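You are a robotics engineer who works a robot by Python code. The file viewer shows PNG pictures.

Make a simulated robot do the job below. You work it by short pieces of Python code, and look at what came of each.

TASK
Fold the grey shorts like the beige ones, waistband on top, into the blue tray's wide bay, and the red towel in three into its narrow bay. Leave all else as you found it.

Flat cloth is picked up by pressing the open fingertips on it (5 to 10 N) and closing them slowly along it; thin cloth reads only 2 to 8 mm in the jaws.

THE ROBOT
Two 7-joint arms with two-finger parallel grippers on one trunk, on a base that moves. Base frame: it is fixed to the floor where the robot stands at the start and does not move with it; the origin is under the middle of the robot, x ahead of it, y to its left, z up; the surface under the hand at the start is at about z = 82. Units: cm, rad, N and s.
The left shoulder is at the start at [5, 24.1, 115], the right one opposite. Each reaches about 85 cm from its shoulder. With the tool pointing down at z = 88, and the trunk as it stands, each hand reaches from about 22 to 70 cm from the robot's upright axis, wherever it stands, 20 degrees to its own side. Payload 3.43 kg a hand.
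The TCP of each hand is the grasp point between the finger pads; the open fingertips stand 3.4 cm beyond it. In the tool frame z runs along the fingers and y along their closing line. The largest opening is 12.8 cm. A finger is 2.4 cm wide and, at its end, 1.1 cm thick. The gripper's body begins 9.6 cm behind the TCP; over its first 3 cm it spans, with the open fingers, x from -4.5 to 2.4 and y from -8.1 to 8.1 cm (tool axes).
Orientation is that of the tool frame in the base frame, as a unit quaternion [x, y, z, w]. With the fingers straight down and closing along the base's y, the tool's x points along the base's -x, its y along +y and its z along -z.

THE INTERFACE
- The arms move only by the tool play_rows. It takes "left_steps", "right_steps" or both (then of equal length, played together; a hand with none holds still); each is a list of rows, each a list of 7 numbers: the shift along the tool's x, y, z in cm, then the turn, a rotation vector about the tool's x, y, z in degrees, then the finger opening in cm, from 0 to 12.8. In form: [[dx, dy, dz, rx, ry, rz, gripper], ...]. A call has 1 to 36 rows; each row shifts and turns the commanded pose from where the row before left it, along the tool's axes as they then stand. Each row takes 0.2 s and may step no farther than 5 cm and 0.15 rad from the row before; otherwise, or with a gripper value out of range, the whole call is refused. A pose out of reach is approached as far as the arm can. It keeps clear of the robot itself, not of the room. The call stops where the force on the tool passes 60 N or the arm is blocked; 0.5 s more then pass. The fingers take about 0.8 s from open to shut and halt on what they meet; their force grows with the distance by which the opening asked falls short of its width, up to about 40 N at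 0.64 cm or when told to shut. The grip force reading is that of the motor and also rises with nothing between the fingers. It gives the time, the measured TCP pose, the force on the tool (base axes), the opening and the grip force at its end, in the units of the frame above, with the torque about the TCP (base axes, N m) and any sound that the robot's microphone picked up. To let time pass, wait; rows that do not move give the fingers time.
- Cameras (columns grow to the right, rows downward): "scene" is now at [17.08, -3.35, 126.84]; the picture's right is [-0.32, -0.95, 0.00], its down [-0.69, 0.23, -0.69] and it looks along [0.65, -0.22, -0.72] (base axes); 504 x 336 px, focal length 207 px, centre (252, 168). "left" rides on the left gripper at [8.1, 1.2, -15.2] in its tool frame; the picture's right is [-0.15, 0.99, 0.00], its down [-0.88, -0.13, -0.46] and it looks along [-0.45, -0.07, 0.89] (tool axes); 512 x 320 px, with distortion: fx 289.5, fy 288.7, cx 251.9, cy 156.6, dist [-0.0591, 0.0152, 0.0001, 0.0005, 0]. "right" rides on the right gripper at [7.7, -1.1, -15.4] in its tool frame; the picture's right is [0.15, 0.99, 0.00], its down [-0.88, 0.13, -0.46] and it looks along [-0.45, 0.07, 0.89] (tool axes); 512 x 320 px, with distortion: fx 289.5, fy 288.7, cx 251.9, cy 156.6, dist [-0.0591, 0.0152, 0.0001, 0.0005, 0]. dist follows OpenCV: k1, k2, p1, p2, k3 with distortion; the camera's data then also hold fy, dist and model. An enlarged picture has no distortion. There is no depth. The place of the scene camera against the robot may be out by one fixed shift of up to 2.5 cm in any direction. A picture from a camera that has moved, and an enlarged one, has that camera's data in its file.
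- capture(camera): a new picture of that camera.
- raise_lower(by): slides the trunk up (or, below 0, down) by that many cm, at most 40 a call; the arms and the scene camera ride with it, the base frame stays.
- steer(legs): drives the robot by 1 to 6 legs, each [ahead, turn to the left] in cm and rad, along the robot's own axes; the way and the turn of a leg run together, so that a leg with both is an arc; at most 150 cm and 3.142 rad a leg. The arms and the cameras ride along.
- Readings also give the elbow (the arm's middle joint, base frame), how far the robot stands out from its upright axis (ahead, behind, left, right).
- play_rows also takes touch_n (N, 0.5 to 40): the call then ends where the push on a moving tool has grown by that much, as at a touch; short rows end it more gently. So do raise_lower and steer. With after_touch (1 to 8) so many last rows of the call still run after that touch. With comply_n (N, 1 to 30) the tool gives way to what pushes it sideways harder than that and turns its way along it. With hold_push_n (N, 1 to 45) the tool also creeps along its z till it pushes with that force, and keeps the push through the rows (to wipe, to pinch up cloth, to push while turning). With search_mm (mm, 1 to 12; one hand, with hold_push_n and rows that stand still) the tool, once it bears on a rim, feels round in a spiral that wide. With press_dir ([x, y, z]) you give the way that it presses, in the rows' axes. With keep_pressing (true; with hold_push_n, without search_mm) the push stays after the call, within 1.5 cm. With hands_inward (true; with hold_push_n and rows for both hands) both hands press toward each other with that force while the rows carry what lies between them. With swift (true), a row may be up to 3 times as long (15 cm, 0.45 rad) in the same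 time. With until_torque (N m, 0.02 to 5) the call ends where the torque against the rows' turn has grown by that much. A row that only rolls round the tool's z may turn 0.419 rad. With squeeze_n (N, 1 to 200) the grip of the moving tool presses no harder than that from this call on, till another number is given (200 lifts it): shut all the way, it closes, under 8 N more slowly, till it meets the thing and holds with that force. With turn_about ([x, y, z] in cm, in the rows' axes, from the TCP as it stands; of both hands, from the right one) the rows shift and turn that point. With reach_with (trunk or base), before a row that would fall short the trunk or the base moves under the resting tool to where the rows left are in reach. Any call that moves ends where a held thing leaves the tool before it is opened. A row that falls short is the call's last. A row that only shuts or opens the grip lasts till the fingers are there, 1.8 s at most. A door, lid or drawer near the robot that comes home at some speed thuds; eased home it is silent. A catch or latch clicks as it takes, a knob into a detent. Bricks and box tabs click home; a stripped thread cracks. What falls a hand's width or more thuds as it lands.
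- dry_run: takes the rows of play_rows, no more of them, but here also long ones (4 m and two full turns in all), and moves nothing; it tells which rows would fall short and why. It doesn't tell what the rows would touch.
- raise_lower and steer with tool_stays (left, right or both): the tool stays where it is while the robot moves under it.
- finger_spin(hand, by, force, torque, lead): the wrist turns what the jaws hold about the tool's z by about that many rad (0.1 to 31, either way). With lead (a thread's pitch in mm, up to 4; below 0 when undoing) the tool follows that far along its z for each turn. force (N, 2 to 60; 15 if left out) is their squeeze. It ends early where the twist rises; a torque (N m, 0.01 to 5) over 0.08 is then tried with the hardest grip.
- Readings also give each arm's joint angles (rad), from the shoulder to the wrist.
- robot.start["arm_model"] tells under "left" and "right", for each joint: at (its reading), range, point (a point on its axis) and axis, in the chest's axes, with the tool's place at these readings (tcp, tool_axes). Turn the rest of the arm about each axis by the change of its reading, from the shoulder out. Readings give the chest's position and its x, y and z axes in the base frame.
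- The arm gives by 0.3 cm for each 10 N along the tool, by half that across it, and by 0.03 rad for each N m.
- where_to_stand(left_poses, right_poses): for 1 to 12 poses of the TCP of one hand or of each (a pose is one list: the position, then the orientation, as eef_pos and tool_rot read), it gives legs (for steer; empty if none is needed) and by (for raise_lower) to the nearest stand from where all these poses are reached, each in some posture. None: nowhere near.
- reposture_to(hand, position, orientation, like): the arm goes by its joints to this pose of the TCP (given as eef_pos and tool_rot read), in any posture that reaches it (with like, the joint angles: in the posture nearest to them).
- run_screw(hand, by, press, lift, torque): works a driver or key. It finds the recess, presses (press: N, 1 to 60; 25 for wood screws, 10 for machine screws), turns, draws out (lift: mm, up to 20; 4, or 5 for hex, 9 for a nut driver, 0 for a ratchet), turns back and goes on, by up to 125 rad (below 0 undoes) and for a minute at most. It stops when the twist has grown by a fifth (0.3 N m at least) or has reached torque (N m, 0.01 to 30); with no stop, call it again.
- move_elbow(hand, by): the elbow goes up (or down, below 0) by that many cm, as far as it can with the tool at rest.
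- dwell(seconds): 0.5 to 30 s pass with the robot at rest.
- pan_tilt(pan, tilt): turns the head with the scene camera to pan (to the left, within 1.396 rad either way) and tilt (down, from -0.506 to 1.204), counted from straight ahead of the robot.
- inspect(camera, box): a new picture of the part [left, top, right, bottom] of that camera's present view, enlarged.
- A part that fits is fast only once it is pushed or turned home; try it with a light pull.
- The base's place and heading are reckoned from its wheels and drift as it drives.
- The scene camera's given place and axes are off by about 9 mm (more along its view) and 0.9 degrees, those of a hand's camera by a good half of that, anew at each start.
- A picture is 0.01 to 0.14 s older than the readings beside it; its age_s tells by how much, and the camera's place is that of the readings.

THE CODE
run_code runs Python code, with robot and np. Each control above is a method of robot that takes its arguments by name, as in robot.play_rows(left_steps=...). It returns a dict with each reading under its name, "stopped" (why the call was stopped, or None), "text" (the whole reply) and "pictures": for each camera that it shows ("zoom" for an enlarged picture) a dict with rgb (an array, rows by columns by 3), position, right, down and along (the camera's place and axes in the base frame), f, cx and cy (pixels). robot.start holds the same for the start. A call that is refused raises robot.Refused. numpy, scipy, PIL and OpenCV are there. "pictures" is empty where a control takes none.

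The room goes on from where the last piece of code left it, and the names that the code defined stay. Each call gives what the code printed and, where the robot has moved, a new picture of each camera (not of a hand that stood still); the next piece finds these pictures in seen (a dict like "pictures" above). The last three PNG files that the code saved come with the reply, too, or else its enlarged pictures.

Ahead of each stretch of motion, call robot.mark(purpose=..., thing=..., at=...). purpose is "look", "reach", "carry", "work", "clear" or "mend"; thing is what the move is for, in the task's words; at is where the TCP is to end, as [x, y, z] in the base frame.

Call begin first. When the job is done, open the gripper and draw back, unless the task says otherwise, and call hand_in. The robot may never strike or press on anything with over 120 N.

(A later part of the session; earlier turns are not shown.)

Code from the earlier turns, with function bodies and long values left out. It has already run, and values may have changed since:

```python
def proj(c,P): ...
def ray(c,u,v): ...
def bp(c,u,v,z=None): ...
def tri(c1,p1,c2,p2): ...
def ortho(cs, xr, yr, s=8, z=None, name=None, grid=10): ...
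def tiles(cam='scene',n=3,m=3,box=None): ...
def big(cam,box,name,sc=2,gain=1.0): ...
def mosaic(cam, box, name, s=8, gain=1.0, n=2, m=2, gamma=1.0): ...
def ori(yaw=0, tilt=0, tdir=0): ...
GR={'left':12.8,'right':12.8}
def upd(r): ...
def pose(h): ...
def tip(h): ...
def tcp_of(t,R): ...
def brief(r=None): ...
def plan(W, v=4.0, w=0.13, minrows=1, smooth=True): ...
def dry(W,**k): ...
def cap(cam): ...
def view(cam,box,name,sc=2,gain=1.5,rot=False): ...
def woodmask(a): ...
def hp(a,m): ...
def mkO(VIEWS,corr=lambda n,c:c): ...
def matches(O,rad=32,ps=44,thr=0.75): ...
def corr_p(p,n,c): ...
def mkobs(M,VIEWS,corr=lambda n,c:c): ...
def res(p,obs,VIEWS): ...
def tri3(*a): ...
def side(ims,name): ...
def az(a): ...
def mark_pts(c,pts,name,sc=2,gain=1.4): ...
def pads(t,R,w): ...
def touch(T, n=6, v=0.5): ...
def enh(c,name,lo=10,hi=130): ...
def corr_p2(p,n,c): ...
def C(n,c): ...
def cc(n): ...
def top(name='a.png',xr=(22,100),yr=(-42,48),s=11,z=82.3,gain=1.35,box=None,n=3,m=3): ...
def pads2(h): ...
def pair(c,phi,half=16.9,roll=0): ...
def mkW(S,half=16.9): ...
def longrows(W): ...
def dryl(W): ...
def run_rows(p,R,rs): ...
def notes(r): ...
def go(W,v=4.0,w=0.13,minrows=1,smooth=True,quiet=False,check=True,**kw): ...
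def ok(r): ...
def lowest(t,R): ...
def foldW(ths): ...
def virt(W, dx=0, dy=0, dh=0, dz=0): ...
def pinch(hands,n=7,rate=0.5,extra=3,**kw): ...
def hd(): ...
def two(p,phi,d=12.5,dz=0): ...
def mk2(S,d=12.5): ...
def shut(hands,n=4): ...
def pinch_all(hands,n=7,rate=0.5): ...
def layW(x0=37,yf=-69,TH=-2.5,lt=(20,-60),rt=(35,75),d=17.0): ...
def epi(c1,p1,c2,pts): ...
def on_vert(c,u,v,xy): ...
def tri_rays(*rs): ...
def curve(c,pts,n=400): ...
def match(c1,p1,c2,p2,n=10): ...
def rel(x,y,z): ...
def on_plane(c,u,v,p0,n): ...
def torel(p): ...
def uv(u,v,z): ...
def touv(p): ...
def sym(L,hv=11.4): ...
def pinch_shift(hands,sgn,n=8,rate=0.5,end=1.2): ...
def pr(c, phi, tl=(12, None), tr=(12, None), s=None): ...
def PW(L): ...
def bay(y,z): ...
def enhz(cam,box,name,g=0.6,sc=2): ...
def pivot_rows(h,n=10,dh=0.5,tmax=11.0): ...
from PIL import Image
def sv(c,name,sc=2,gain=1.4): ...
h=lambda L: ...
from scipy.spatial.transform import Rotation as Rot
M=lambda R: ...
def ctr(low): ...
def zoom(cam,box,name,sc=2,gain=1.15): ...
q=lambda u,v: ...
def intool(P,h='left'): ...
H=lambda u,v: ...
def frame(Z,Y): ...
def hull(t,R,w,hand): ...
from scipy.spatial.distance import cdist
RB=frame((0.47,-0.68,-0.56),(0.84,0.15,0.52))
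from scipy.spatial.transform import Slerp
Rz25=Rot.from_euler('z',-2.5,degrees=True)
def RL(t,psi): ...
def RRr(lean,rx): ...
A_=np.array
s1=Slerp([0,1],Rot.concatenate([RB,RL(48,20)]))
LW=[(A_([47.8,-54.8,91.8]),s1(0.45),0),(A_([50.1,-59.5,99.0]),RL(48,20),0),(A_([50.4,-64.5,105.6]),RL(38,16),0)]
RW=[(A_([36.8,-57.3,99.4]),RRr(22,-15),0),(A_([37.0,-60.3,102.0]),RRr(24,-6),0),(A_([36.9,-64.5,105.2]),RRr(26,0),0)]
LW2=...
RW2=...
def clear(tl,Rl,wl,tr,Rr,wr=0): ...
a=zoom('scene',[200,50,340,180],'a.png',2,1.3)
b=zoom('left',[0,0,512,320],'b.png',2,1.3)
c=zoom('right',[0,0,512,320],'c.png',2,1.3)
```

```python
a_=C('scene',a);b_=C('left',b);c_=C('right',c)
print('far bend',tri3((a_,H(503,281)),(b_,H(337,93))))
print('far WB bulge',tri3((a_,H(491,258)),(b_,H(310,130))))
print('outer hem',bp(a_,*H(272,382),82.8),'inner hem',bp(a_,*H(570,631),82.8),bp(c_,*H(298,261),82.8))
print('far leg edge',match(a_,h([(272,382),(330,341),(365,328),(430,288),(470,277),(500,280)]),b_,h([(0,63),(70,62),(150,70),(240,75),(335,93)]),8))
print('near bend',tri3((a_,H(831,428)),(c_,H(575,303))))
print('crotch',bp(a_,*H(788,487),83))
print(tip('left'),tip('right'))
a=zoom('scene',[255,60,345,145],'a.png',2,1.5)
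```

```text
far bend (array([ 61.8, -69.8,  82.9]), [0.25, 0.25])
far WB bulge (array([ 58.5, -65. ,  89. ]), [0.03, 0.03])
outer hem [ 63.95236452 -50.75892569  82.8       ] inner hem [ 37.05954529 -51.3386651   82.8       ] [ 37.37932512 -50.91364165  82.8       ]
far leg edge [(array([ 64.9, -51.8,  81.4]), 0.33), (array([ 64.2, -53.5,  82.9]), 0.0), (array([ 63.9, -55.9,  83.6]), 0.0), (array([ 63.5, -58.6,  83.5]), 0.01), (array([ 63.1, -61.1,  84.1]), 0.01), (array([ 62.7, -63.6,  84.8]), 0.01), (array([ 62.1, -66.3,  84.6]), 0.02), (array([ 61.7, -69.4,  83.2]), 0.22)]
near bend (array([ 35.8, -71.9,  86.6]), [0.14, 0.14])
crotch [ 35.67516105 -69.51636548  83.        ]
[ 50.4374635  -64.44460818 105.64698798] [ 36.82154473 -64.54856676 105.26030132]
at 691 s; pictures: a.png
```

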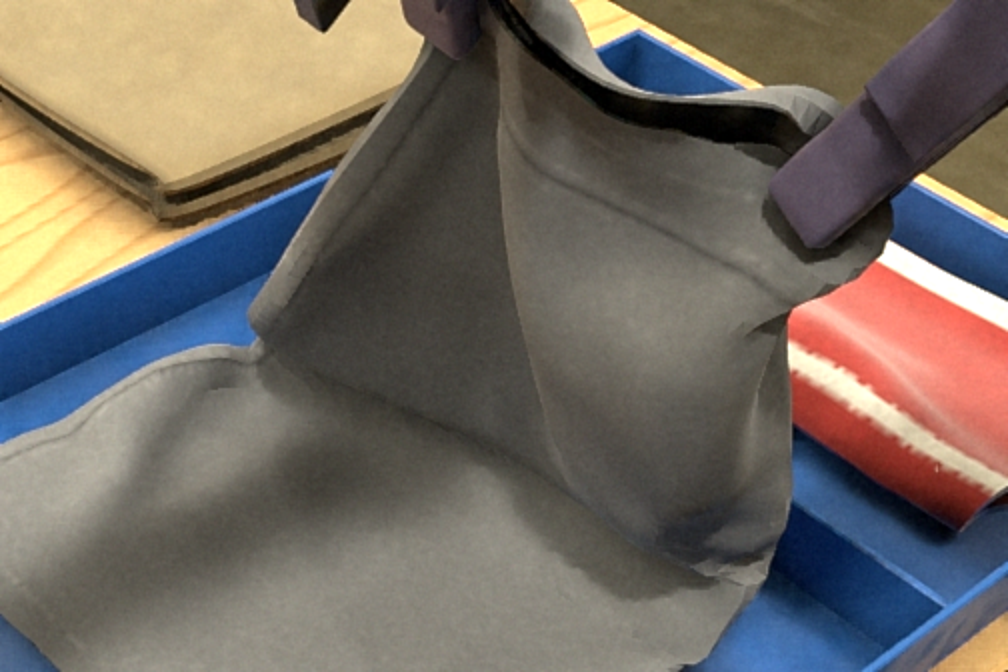

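```python
LW2=[(A_([51.2,-58.2,101.3]),RL(42,16),0),(A_([51.6,-52.2,95.3]),RL(42,16),0),(A_([51.7,-48.6,90.0]),RL(38,15),0)]
RW2=[(A_([37.0,-57.8,101.5]),RRr(26,-4),0),(A_([37.3,-51.6,95.5]),RRr(26,-8),0),(A_([37.4,-47.8,90.0]),RRr(26,-12),0)]
for (t1,R1,_),(t2,R2,_2) in zip(LW2,RW2): print(t1,t2,round(np.linalg.norm(t1-t2),1),clear(t1,R1,0.7,t2,R2,0.3))
robot.mark(purpose='work',thing='grey shorts (lay the waist flap over the legs)',at=[float(v) for v in tcp_of(A_([51.7,-46.2,84.6]),RL(30,12))])
r=go({'left':LW2,'right':RW2},v=2.0,w=0.09)
a=zoom('scene',[210,80,345,185],'a.png',2,1.3)
b=zoom('left',[0,0,512,320],'b.png',2,1.3)
c=zoom('right',[0,0,512,320],'c.png',2,1.3)
```

```text
[ 51.2 -58.2 101.3] [ 37.  -57.8 101.5] 14.2 (5.3, 100.1, 109.0, 107.8)
[ 51.6 -52.2  95.3] [ 37.3 -51.6  95.5] 14.3 (4.8, 94.1, 98.7, 102.9)
[ 51.7 -48.6  90. ] [ 37.4 -47.8  90. ] 14.3 (4.9, 88.9, 96.6, 98.1)
t 693.5 stopped: None base [5.64, -10.42, -0.723] chest [5.52, -10.16, 122.48]
  left tip [ 51.7 -48.6  90. ] z [ 0.23 -0.61 -0.76] y [-0.04 -0.78  0.62] F [-0.4, -0.6, 1.1] w 0.68 gf 12.0 q [1.25, 0.5, -1.54, 1.69, 0.74, -0.98, -0.98]
  right tip [ 37.4 -47.7  90. ] z [ 0.42 -0.22 -0.88] y [-0.13 -0.97  0.19] F [0.3, 0.7, 1.0] w 0.32 gf 39.5 q [1.22, 0.58, -1.48, 2.03, -2.34, 1.43, 0.82]
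  > left joints allow a turn about the tool's z of: [2.967, -4.712]
  > right joints allow a turn about the tool's z of: [2.793, -4.538]
at 694 s; pictures: scene, right, left, a.png, b.png, c.png
```

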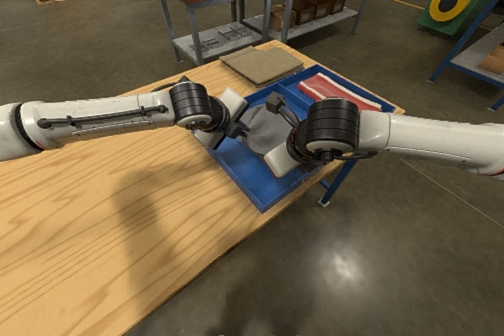

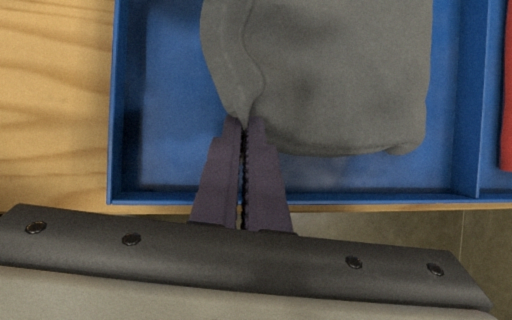

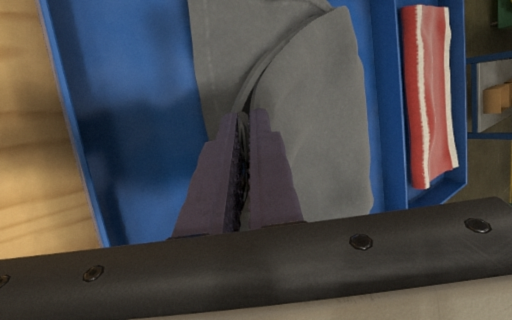

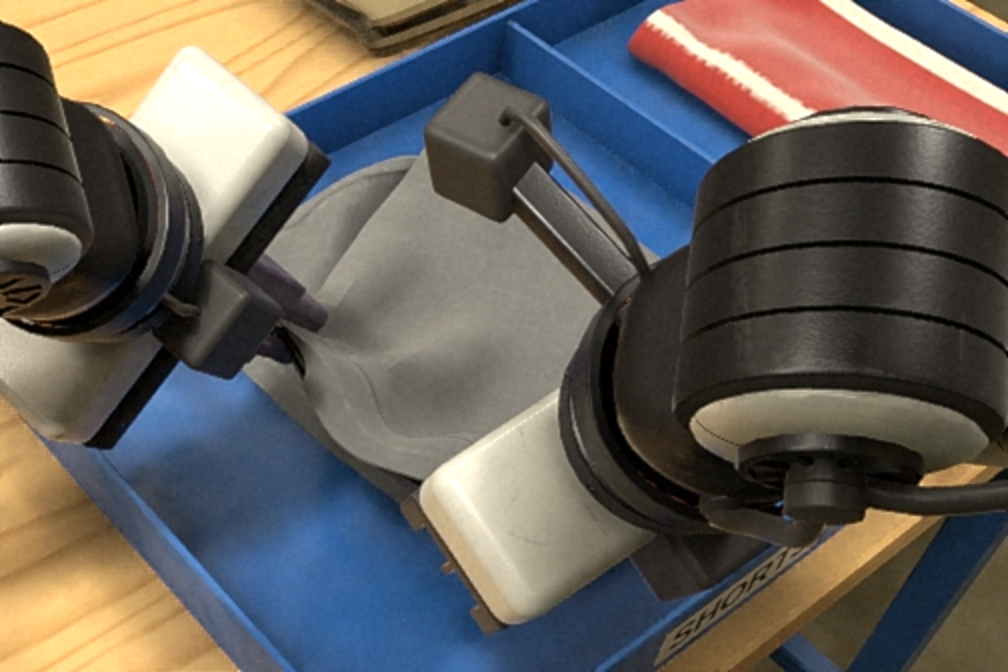

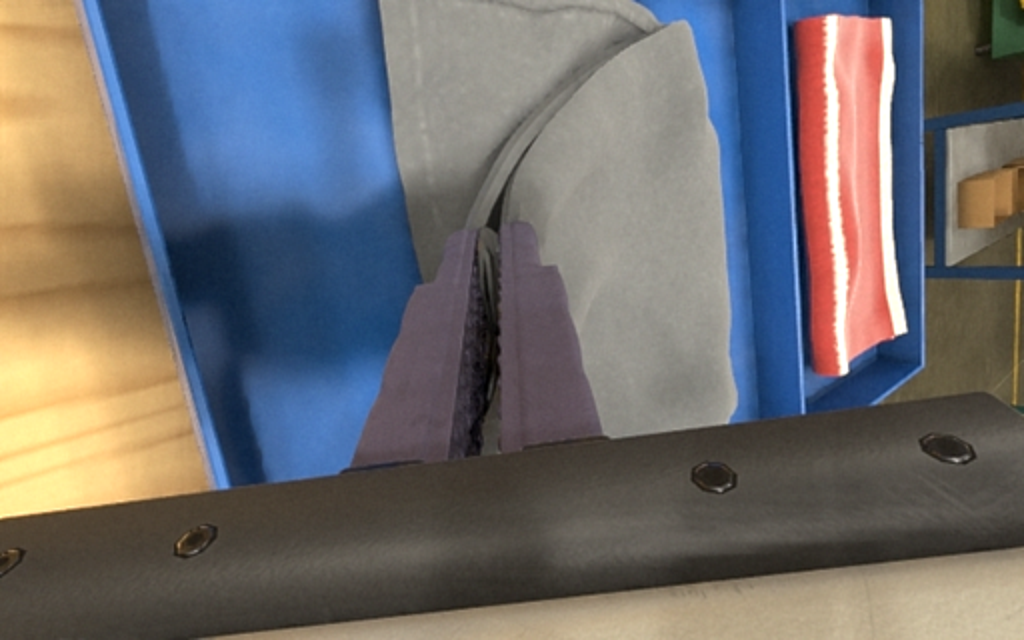

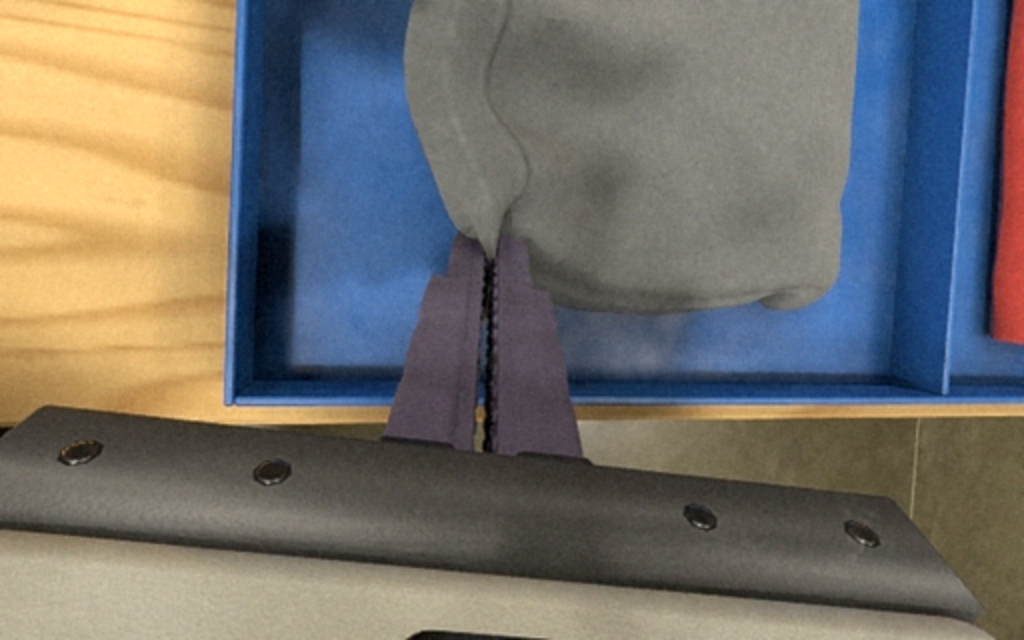

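```python
a_=C('scene',a);b_=C('left',b);c_=C('right',c)
print('fold (right cam)',[np.round(bp(c_,*H(*p),84.3),1) for p in ((836,280),(842,200),(855,100),(858,5))])
print('fold (left cam)',[np.round(bp(b_,*H(*p),84.3),1) for p in ((690,25),(708,115),(725,250),(737,410))])
print('hem (left cam)',[np.round(bp(b_,*H(*p),82.8),1) for p in ((380,0),(392,130),(420,275))])
print('near edge',[np.round(bp(c_,*H(*p),z),1) for p,z in (((555,303),85),((660,313),84),((760,300),84),((790,309),83))])
print('waist edge mid',match(a_,h([(305,375),(340,447),(420,482)]),c_,h([(412,0),(404,60),(425,160),(455,230)]),5))
```

```text
fold (right cam) [array([ 37.1, -69.9,  84.3]), array([ 41.7, -70.2,  84.3]), array([ 47.4, -70.8,  84.3]), array([ 52.8, -70.8,  84.3])]
fold (left cam) [array([ 61.4, -70. ,  84.3]), array([ 56.1, -70.9,  84.3]), array([ 47.2, -71.2,  84.3]), array([ 35.6, -70.7,  84.3])]
hem (left cam) [array([ 62.9, -50.4,  82.8]), array([ 57.6, -49.5,  82.8]), array([ 51. , -49.3,  82.8])]
near edge [array([ 35.8, -52.3,  85. ]), array([ 35.2, -58.7,  84. ]), array([ 35.9, -65. ,  84. ]), array([ 35.3, -67.9,  83. ])]
waist edge mid [(array([ 44.7, -44.4,  95. ]), 0.39), (array([ 44.3, -44.5,  93.4]), 0.0), (array([ 43.2, -44.6,  92.2]), 0.0), (array([ 41.3, -45. ,  92.6]), 0.0), (array([ 39.7, -45.5,  92.7]), 0.01)]
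at 694 s; pictures: none, as the robot has not moved
```

```python
RLe=RL(43,10); RRe=RRr(28,-30)
tLe=A_([51.7,-46.2,86.0]); tRe=A_([37.3,-45.5,85.3])
ZL=RLe.as_matrix()[:,2]; ZR=RRe.as_matrix()[:,2]
def hull2(t,R,w):
    P=[]
    for s in (-1,1):
        for z in np.linspace(0,-13,53):
            th=1.1 if z>-1.9 else 1.7+(-z-2)*0.13
            for x in (-1.2,1.2): P.append((x,s*(w/2+th),z))
    P=R.apply(np.array(P))+t
    wall=-39.0-0.0437*(P[:,0]-32)
    m=P[:,1]>wall-0.3
    return float(P[m][:,2].min().round(1)) if m.any() else None
print(clear(tLe,RLe,2.4,tRe,RRe,2.4),hull2(tLe,RLe,2.4),hull2(tRe,RRe,2.4),ZL.round(2),ZR.round(2))
print(clear(tLe-5*ZL,RLe,2.4,tRe-5*ZR,RRe,2.4))
print('wall',[np.round(bp(b_,*H(*p),86.3),1) for p in ((88,0),(150,250),(222,485))],[np.round(bp(c_,*H(*p),86.3),1) for p in ((243,0),(232,395))])
dry({'left':[(tLe,RLe,0),(tLe-5*ZL,RLe,2.4)],'right':[(tRe,RRe,0),(tRe-5*ZR,RRe,2.4)]});
```

```text
(3.9, 84.3, 87.5, 90.5) 87.7 88.0 [ 0.14 -0.68 -0.72] [ 0.38 -0.52 -0.76]
(5.3, 87.9, 89.2, 92.7)
wall [array([ 61.4, -39.5,  86.3]), array([ 54.4, -39. ,  86.3]), array([ 46.5, -38.8,  86.3])] [array([ 47.8, -38.7,  86.3]), array([ 32.2, -38.1,  86.3])]
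4 rows: every row is in reach
at 694 s; pictures: scene
```

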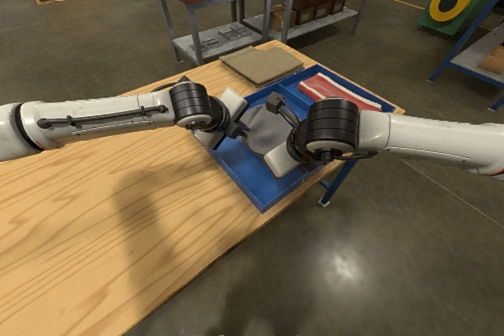

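```python
tLe=A_([51.8,-45.9,85.4]); tRe=A_([37.3,-45.2,84.9])
r=go({'left':[(tLe,RLe,0)],'right':[(tRe,RRe,0)]},v=1.3,w=0.08)
a=zoom('scene',[210,80,345,200],'a.png',2,1.3)
b=zoom('left',[0,0,512,320],'b.png',2,1.3)
c=zoom('right',[0,0,512,320],'c.png',2,1.3)
```

```text
t 695.2 stopped: None base [5.64, -10.42, -0.723] chest [5.51, -10.17, 122.38]
  left tip [ 51.8 -45.9  85.4] z [ 0.15 -0.68 -0.72] y [-0.03 -0.73  0.68] F [-1.2, -0.6, 2.5] w 0.68 gf 12.4 q [1.13, 0.62, -1.55, 1.71, 0.67, -0.75, -1.0]
  right tip [ 37.3 -45.3  84.9] z [ 0.39 -0.52 -0.76] y [-0.27 -0.85  0.44] F [0.4, -1.7, 1.0] w 0.32 gf 39.9 q [1.2, 0.29, -1.8, 1.95, -2.67, 1.68, 1.21]
  > left joints allow a turn about the tool's z of: [3.316, -4.712]
  > right joints allow a turn about the tool's z of: [1.92, -3.84]
at 695 s; pictures: scene, right, left, a.png, b.png, c.png
```

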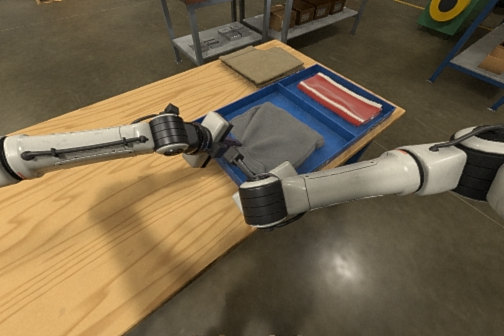

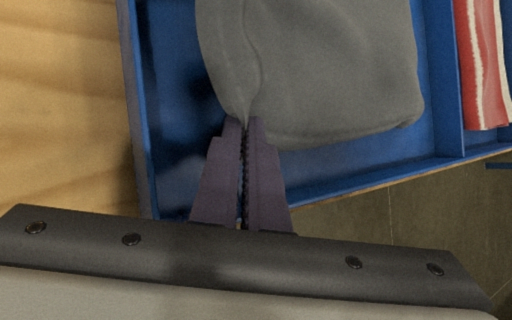

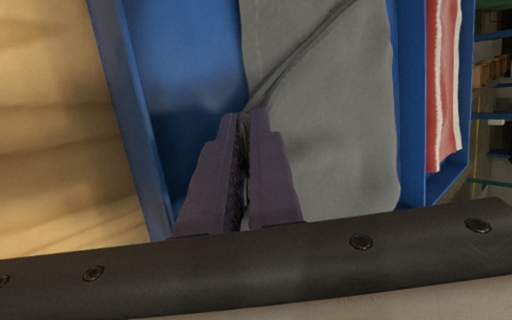

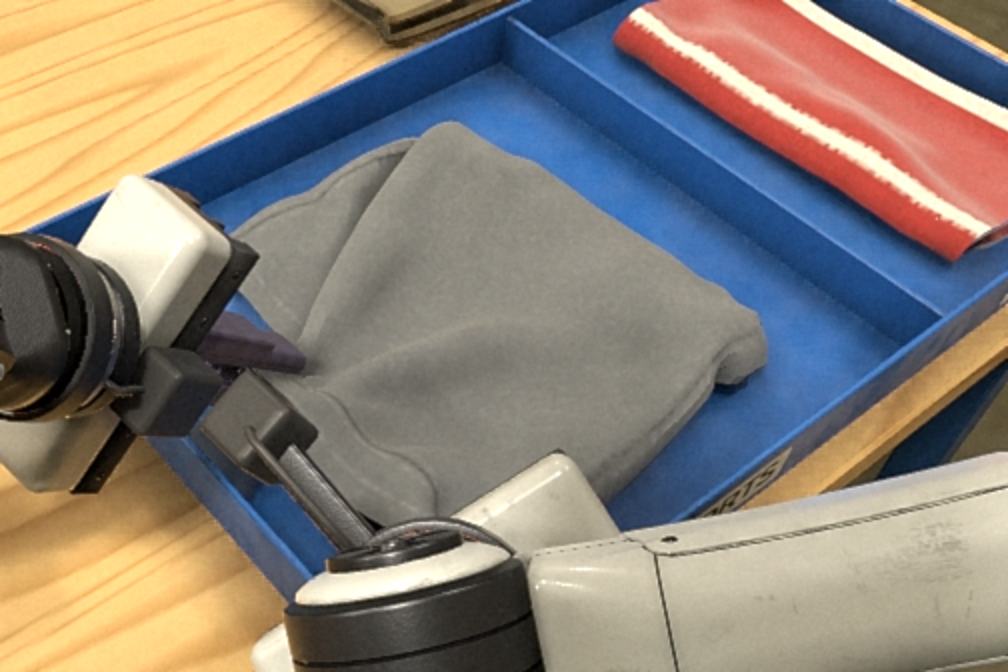

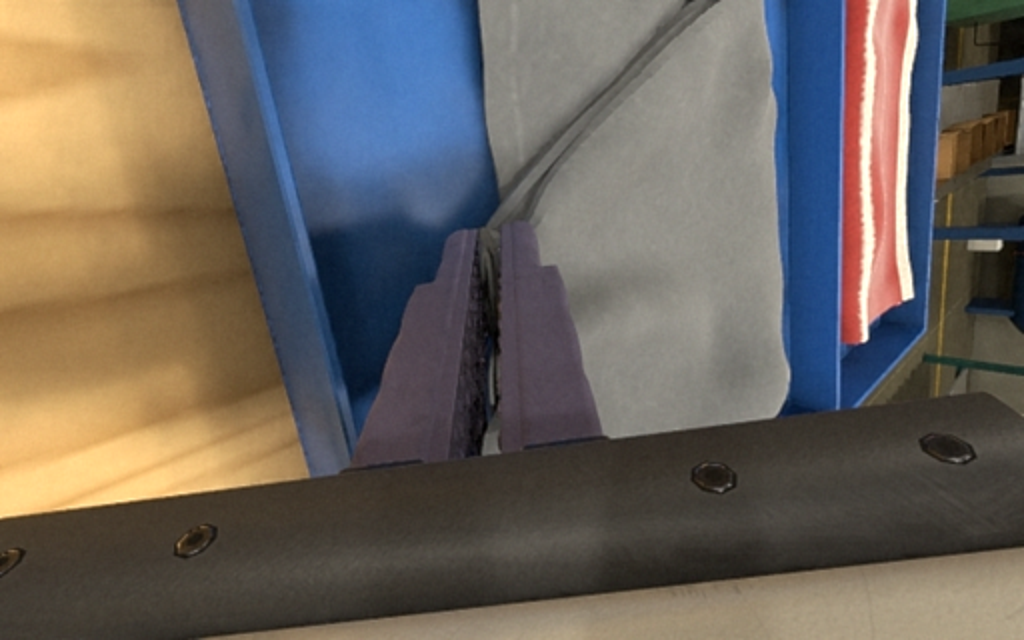

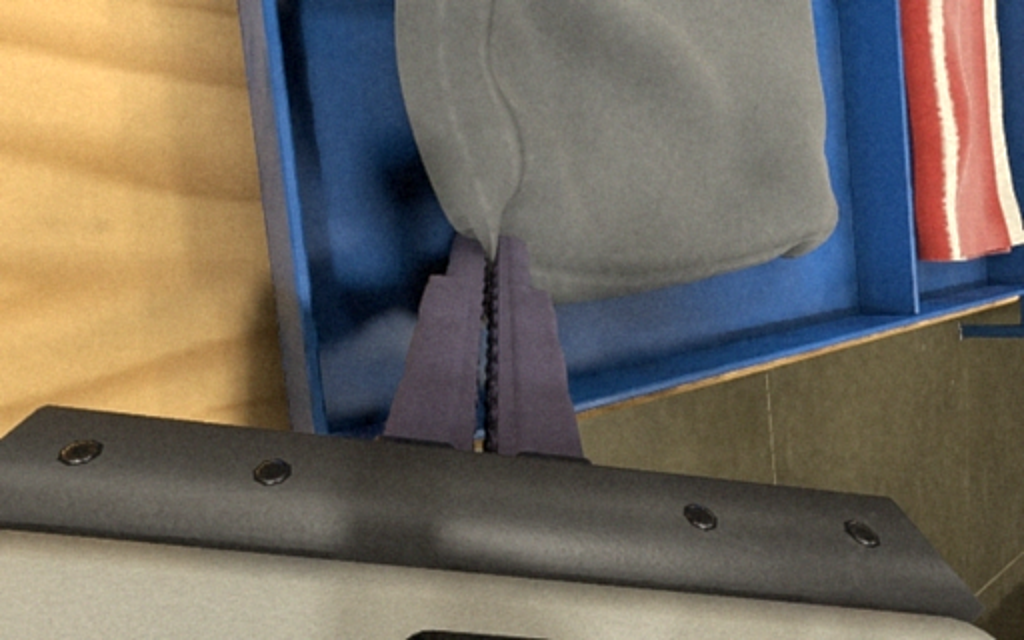

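```python
robot.mark(purpose='clear',thing='grey shorts',at=[float(v) for v in tcp_of(tLe-9*ZL+A_([2,0,3]),RLe)])
r=robot.play_rows(left_steps=[[0,0,0,0,0,0,2.5]],right_steps=[[0,0,0,0,0,0,2.3]]); upd(r); GR['left']=2.5; GR['right']=2.3
r=go({'left':[(tLe-4.5*ZL+A_([0.5,0.3,-0.3]),RLe,2.5),(tLe-9*ZL+A_([2,0,3]),RLe,2.5)],'right':[(tRe-4.5*ZR+A_([0,0.6,-0.3]),RRe,2.3),(tRe-9*ZR+A_([-1,1,3]),RRe,2.3)]},v=1.5)
a=zoom('scene',[210,80,345,200],'a.png',2,1.3)
b=zoom('left',[0,0,512,320],'b.png',2,1.3)
c=zoom('right',[0,0,512,320],'c.png',2,1.3)
```

```text
t 698.4 stopped: None base [5.64, -10.42, -0.723] chest [5.52, -10.16, 122.41]
  left tip [ 52.5 -39.8  94.9] z [ 0.14 -0.68 -0.72] y [-0.03 -0.73  0.68] F [-0.7, -0.5, 1.9] w 2.48 gf 0.0 q [1.29, 0.87, -1.5, 2.01, 0.89, -0.86, -1.07]
  right tip [ 32.9 -39.5  94.8] z [ 0.38 -0.52 -0.77] y [-0.27 -0.85  0.44] F [1.2, -1.2, 2.0] w 2.32 gf 0.1 q [1.69, 0.1, -1.91, 2.22, -2.17, 1.74, 1.61]
  > left joints allow a turn about the tool's z of: [2.967, -5.236]
  > right joints allow a turn about the tool's z of: [1.571, -3.665]
at 698 s; pictures: scene, right, left, a.png, b.png, c.png
```

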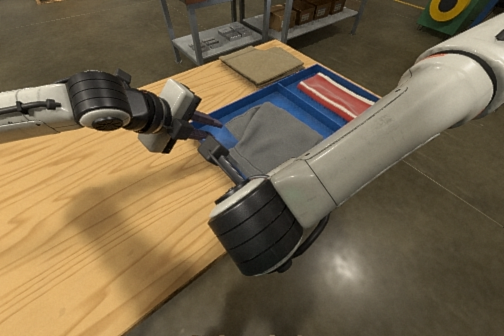

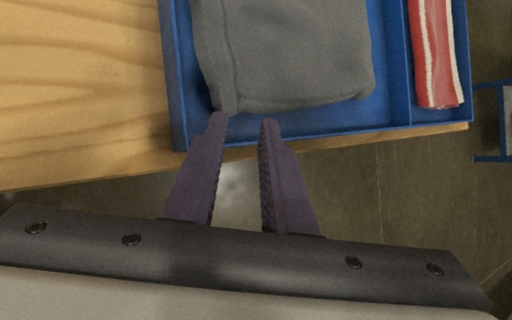

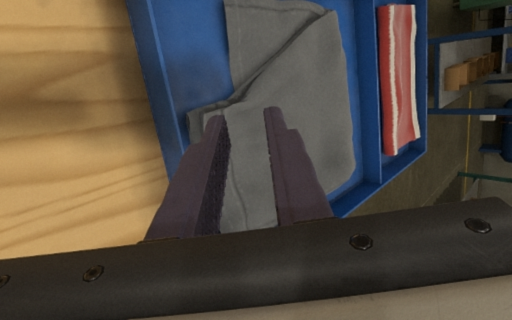

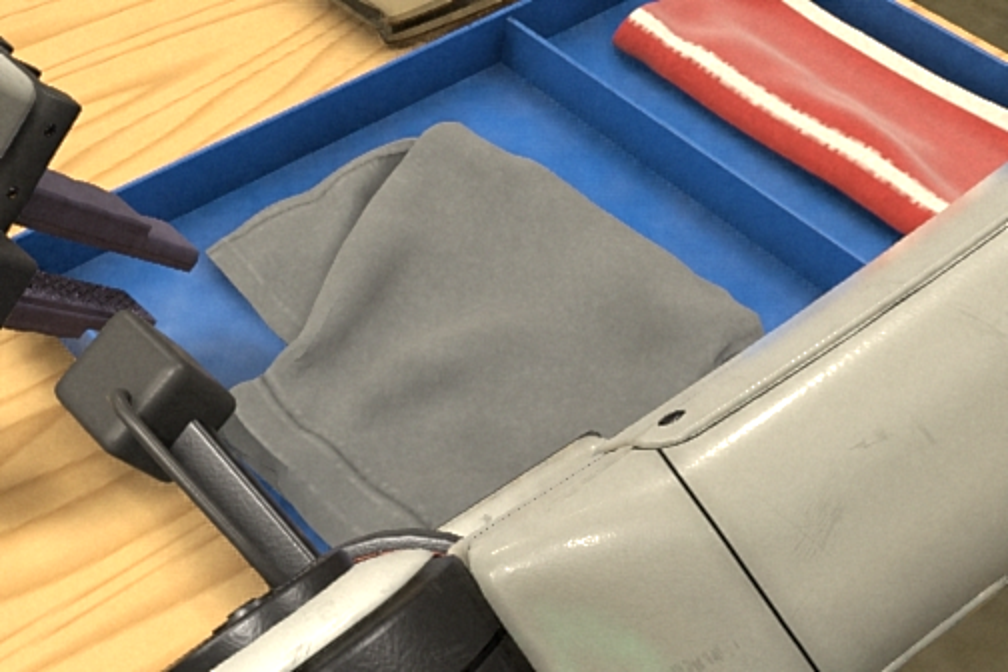

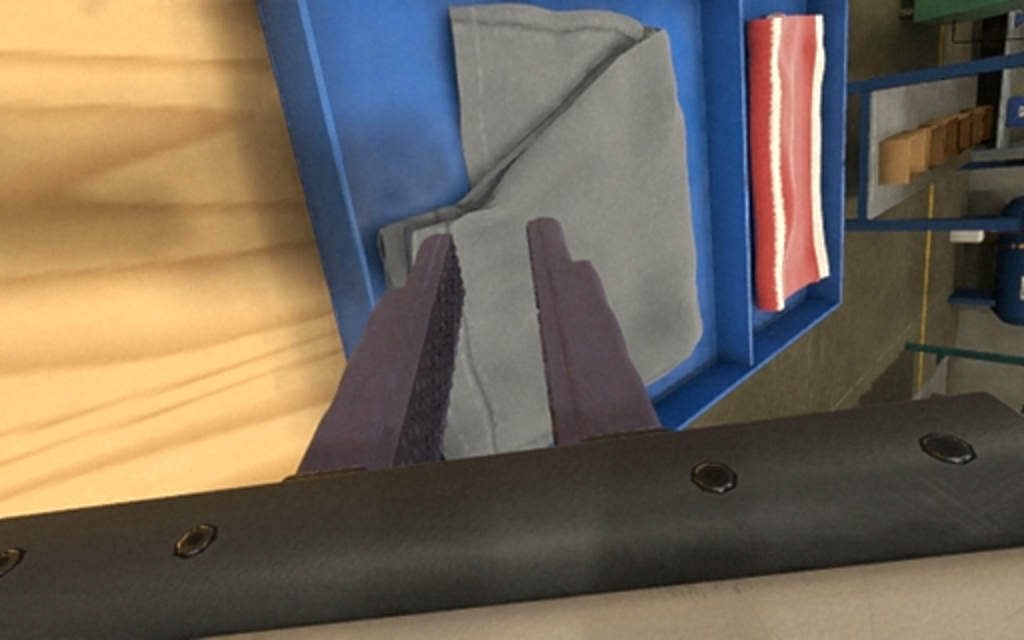

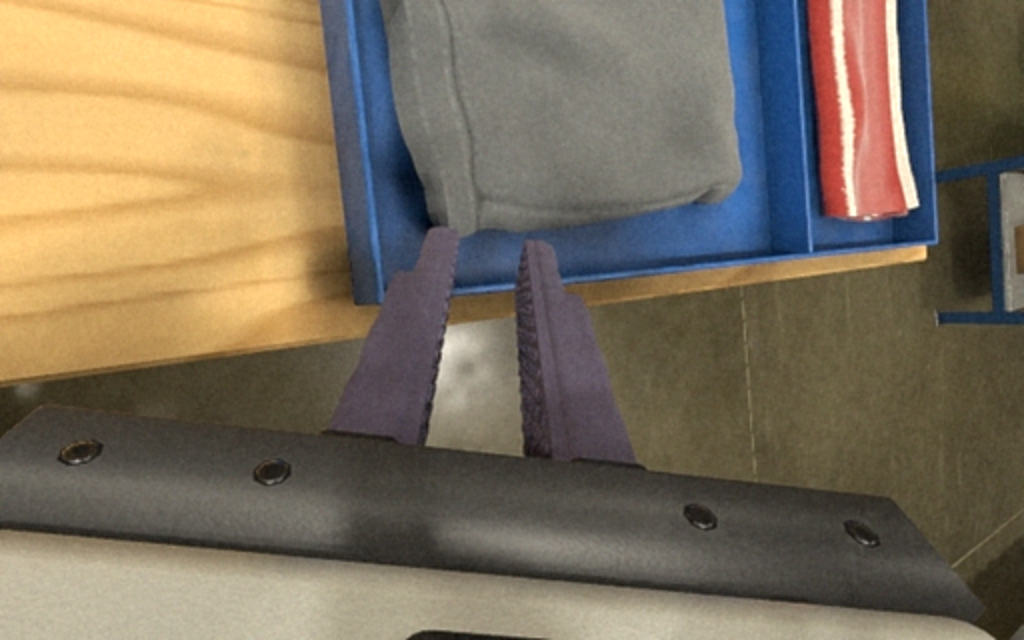

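```python
b=zoom('left',[165,60,293,160],'b.png',2,1.5)
c=zoom('right',[170,0,330,130],'c.png',2,1.5)
a=zoom('scene',[225,100,305,170],'a.png',2,1.3)
```

```text
at 698 s; pictures: b.png, c.png, a.png
```

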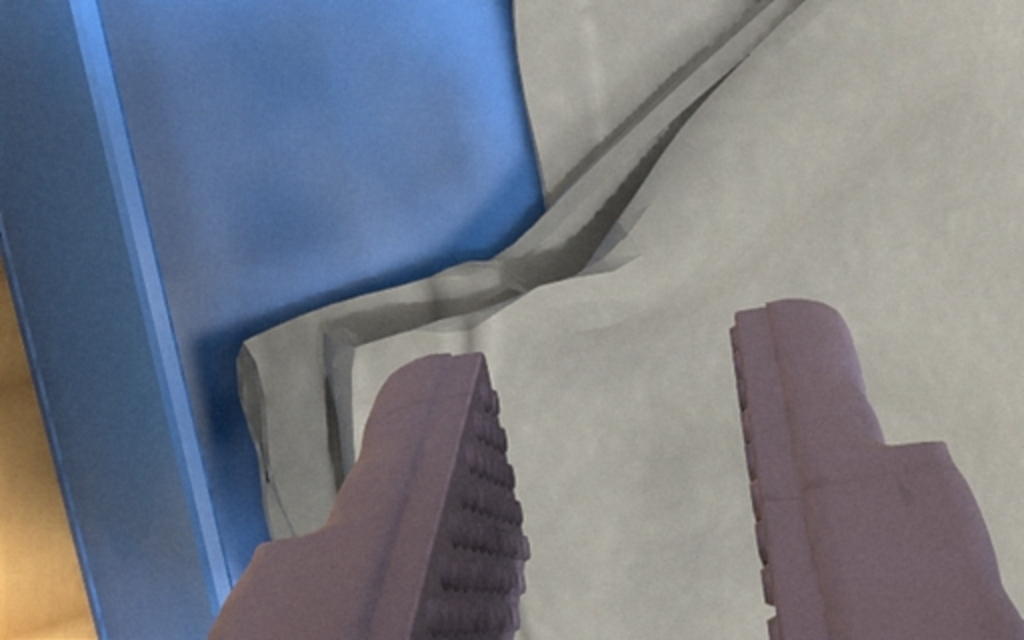

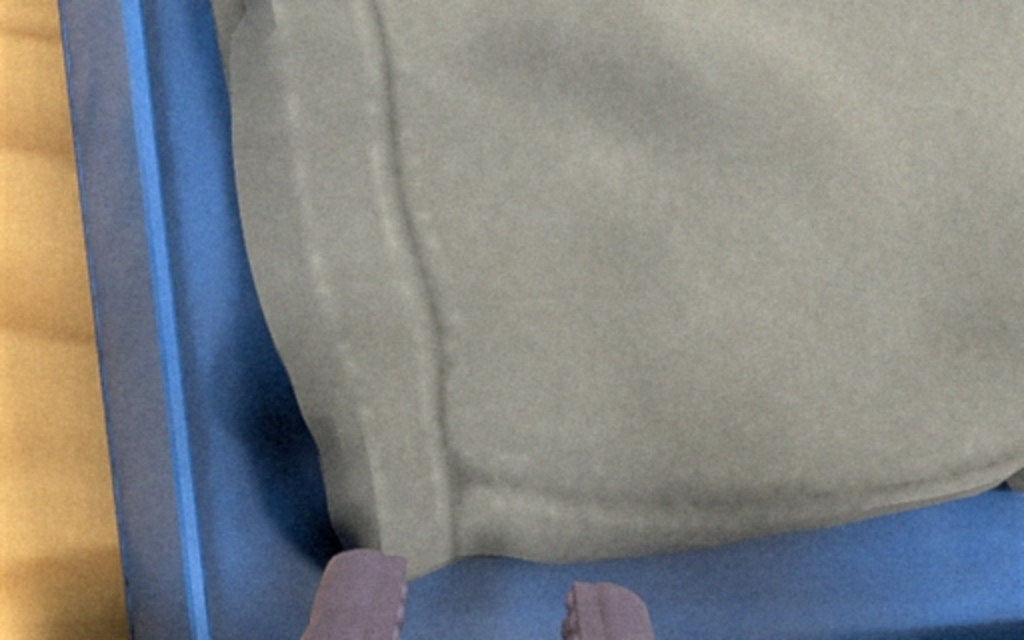

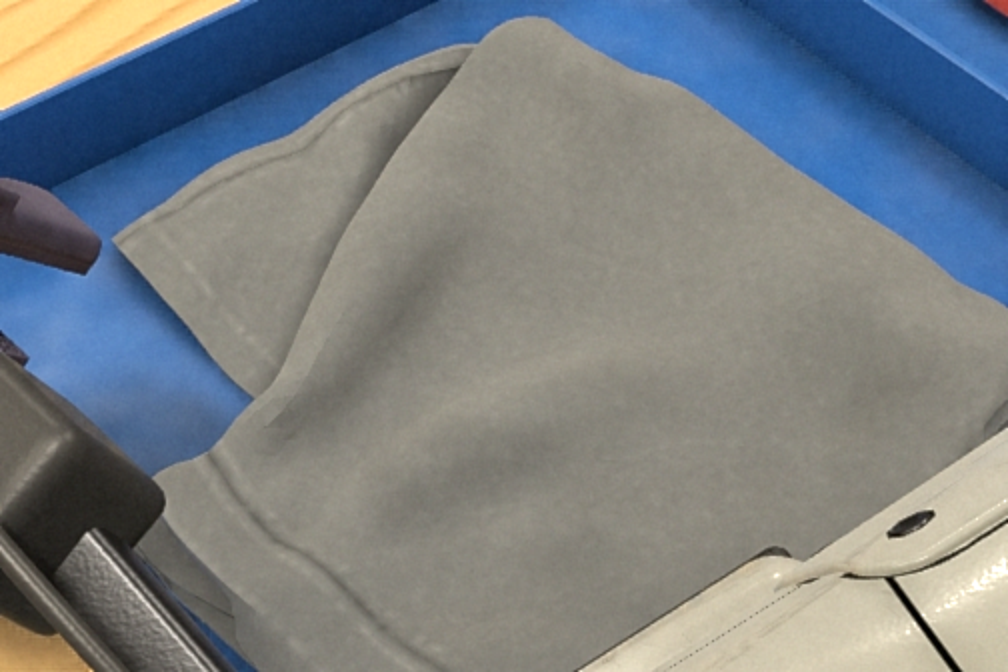

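```python
WL=[(A_([57,-37,105]),RL(36,10),4)]; WR=[(A_([37,-66,108]),RRr(38,0),4)]
dry({'left':WL,'right':WR})
robot.mark(purpose='clear',thing='grey shorts',at=[float(v) for v in tcp_of(WR[0][0],WR[0][1])])
r=go({'left':WL,'right':WR},v=3.5,w=0.11)
a=zoom('scene',[205,75,345,195],'a.png',2,1.3)
b=zoom('left',[0,0,512,320],'b.png',2,1.3)
c=zoom('right',[0,0,512,320],'c.png',2,1.3)
```

```text
8 rows: every row is in reach
t 700.6 stopped: None base [5.64, -10.42, -0.723] chest [5.53, -10.13, 122.44]
  left tip [ 57. -37. 105.] z [ 0.15 -0.59 -0.8 ] y [-0.04 -0.81  0.59] F [-1.0, 0.2, 1.7] w 4.0 gf 0.1 q [1.56, 0.92, -1.42, 1.93, 1.34, -1.11, -1.35]
  right tip [ 36.9 -66.1 108. ] z [ 0.62 -0.02 -0.78] y [-0.04 -1.   -0.  ] F [0.9, 1.4, 0.6] w 4.0 gf 0.1 q [1.82, 0.99, -1.7, 1.67, -1.42, 0.97, -0.0]
  > left joints allow a turn about the tool's z of: [1.571, -4.363]
  > right joints allow a turn about the tool's z of: [2.967, -2.967]
at 701 s; pictures: scene, right, left, a.png, b.png, c.png
```

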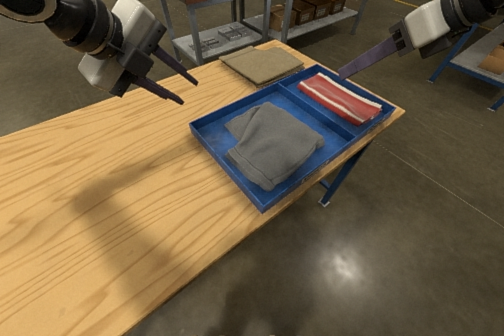

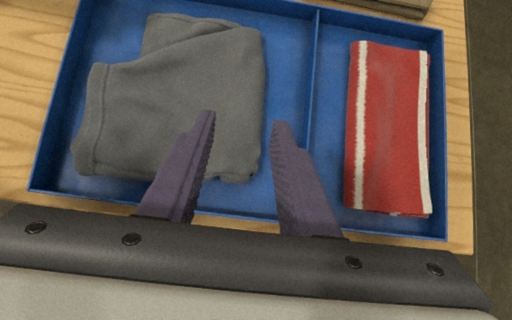

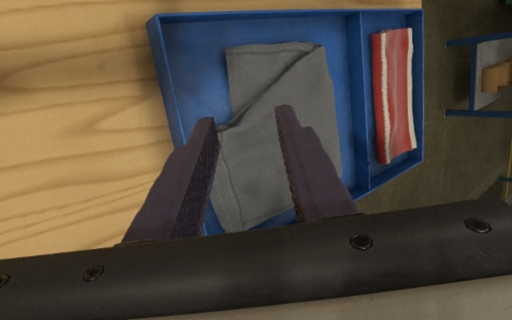

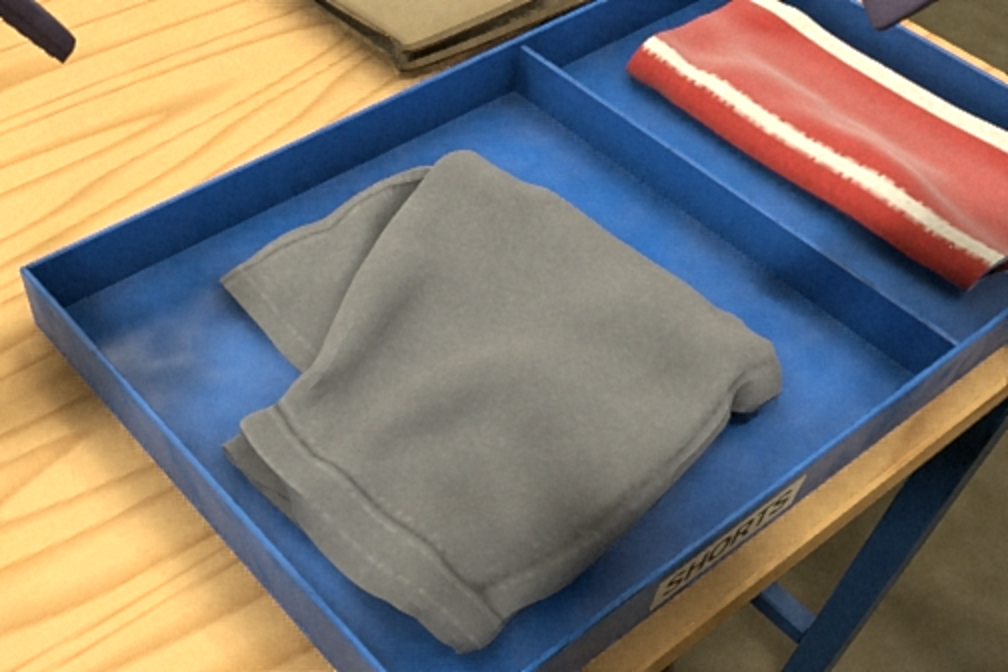

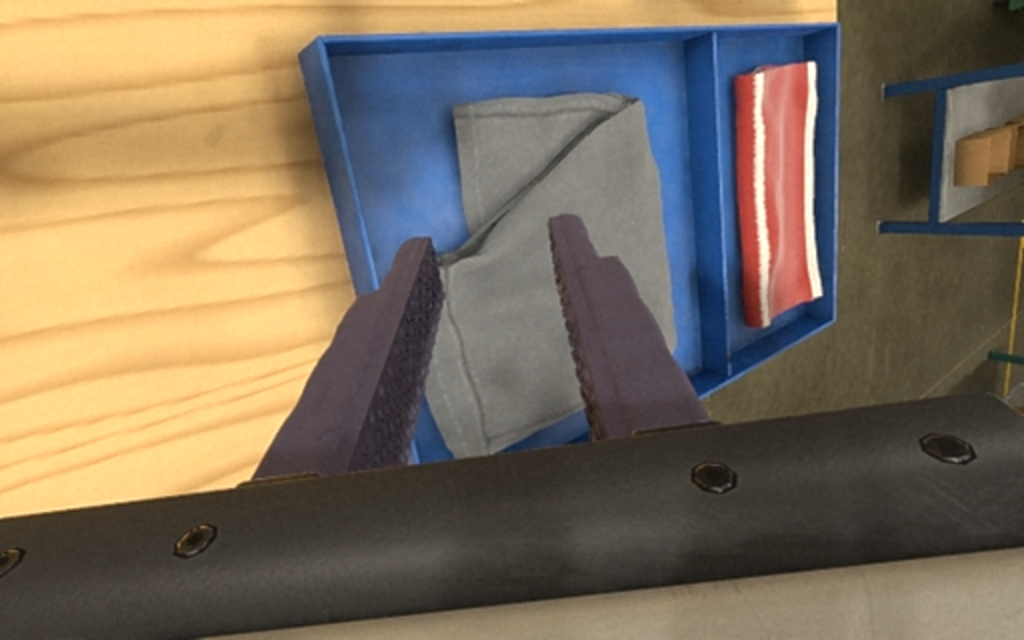

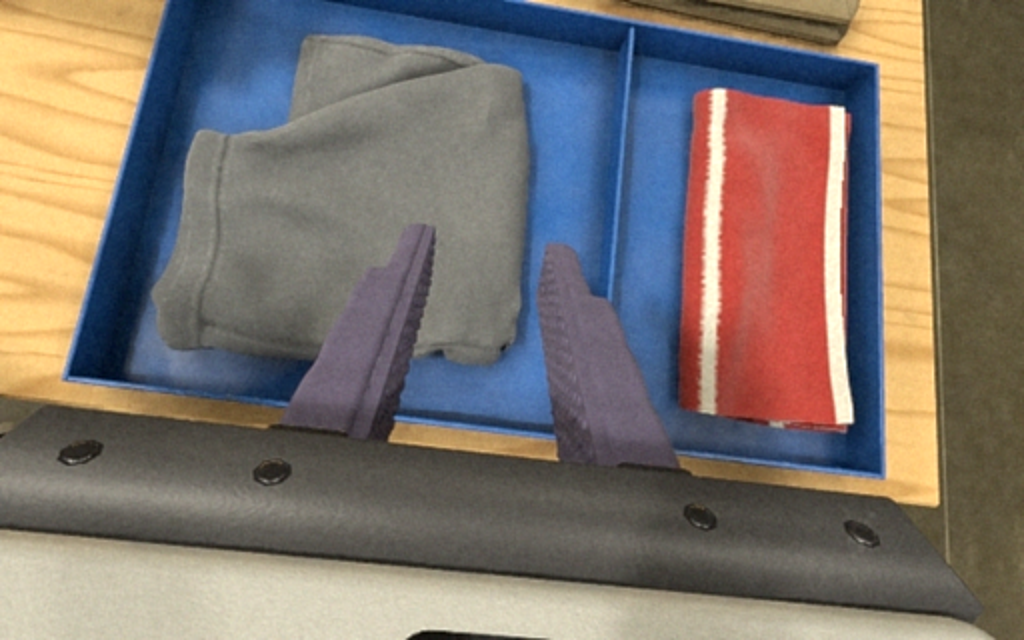

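```python
top('t.png',xr=(28,106),yr=(-110,-34),s=13,z=84)
a=C('scene',zoom('scene',[225,135,305,195],'a.png',2,1.3))
c=C('right',zoom('right',[60,50,200,190],'c.png',3,1.4))
b=C('left',robot.inspect(camera='left',box=[190,110,330,240])['pictures']['zoom'])
print(a['rgb'].shape,c['rgb'].shape)
```

```text
Traceback (most recent call last):
  File "code234", line 2, in <module>
    top('t.png',xr=(28,106),yr=(-110,-34),s=13,z=84)
    ~~~^^^^^^^^^^^^^^^^^^^^^^^^^^^^^^^^^^^^^^^^^^^^^
  File "code22", line 5, in top
    ts=[C('scene',c) for c in tiles('scene',n,m,box)]
                              ~~~~~^^^^^^^^^^^^^^^^^
  File "code2", line 59, in tiles
    out.append(zoom(cam,[max(0,l+(r-l)*i/n-4),max(0,t+(b-t)*j/m-4),min(w,l+(r-l)*(i+1)/n+4),min(h,t+(b-t)*(j+1)/m+4)]))
               ~~~~^^^^^^^^^^^^^^^^^^^^^^^^^^^^^^^^^^^^^^^^^^^^^^^^^^^^^^^^^^^^^^^^^^^^^^^^^^^^^^^^^^^^^^^^^^^^^^^^^^^
TypeError: zoom() missing 1 required positional argument: 'name'
at 701 s; pictures: none, as the robot has not moved
```

```python
def zoom(cam,box,name=None,sc=2,gain=1.15):
    c=robot.inspect(camera=cam,box=[float(v) for v in box])['pictures']['zoom']
    if name:
        im=np.clip(c['rgb'].astype(float)*gain,0,255).astype(np.uint8)
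        Image.fromarray(im).resize((int(im.shape[1]*sc),int(im.shape[0]*sc)),Image.BICUBIC).save(name)
    return c
top('t.png',xr=(28,106),yr=(-110,-34),s=13,z=84,box=[180,35,410,215])
a=C('scene',zoom('scene',[225,135,305,195],'a.png',2,1.3))
c=C('right',zoom('right',[60,50,200,190],'c.png',3,1.4))
b=C('left',zoom('left',[190,110,330,240]))
print(a['rgb'].shape,c['rgb'].shape)
```

```text
(336, 504, 3) (320, 512, 3)
at 701 s; pictures: t.png, a.png, c.png
```

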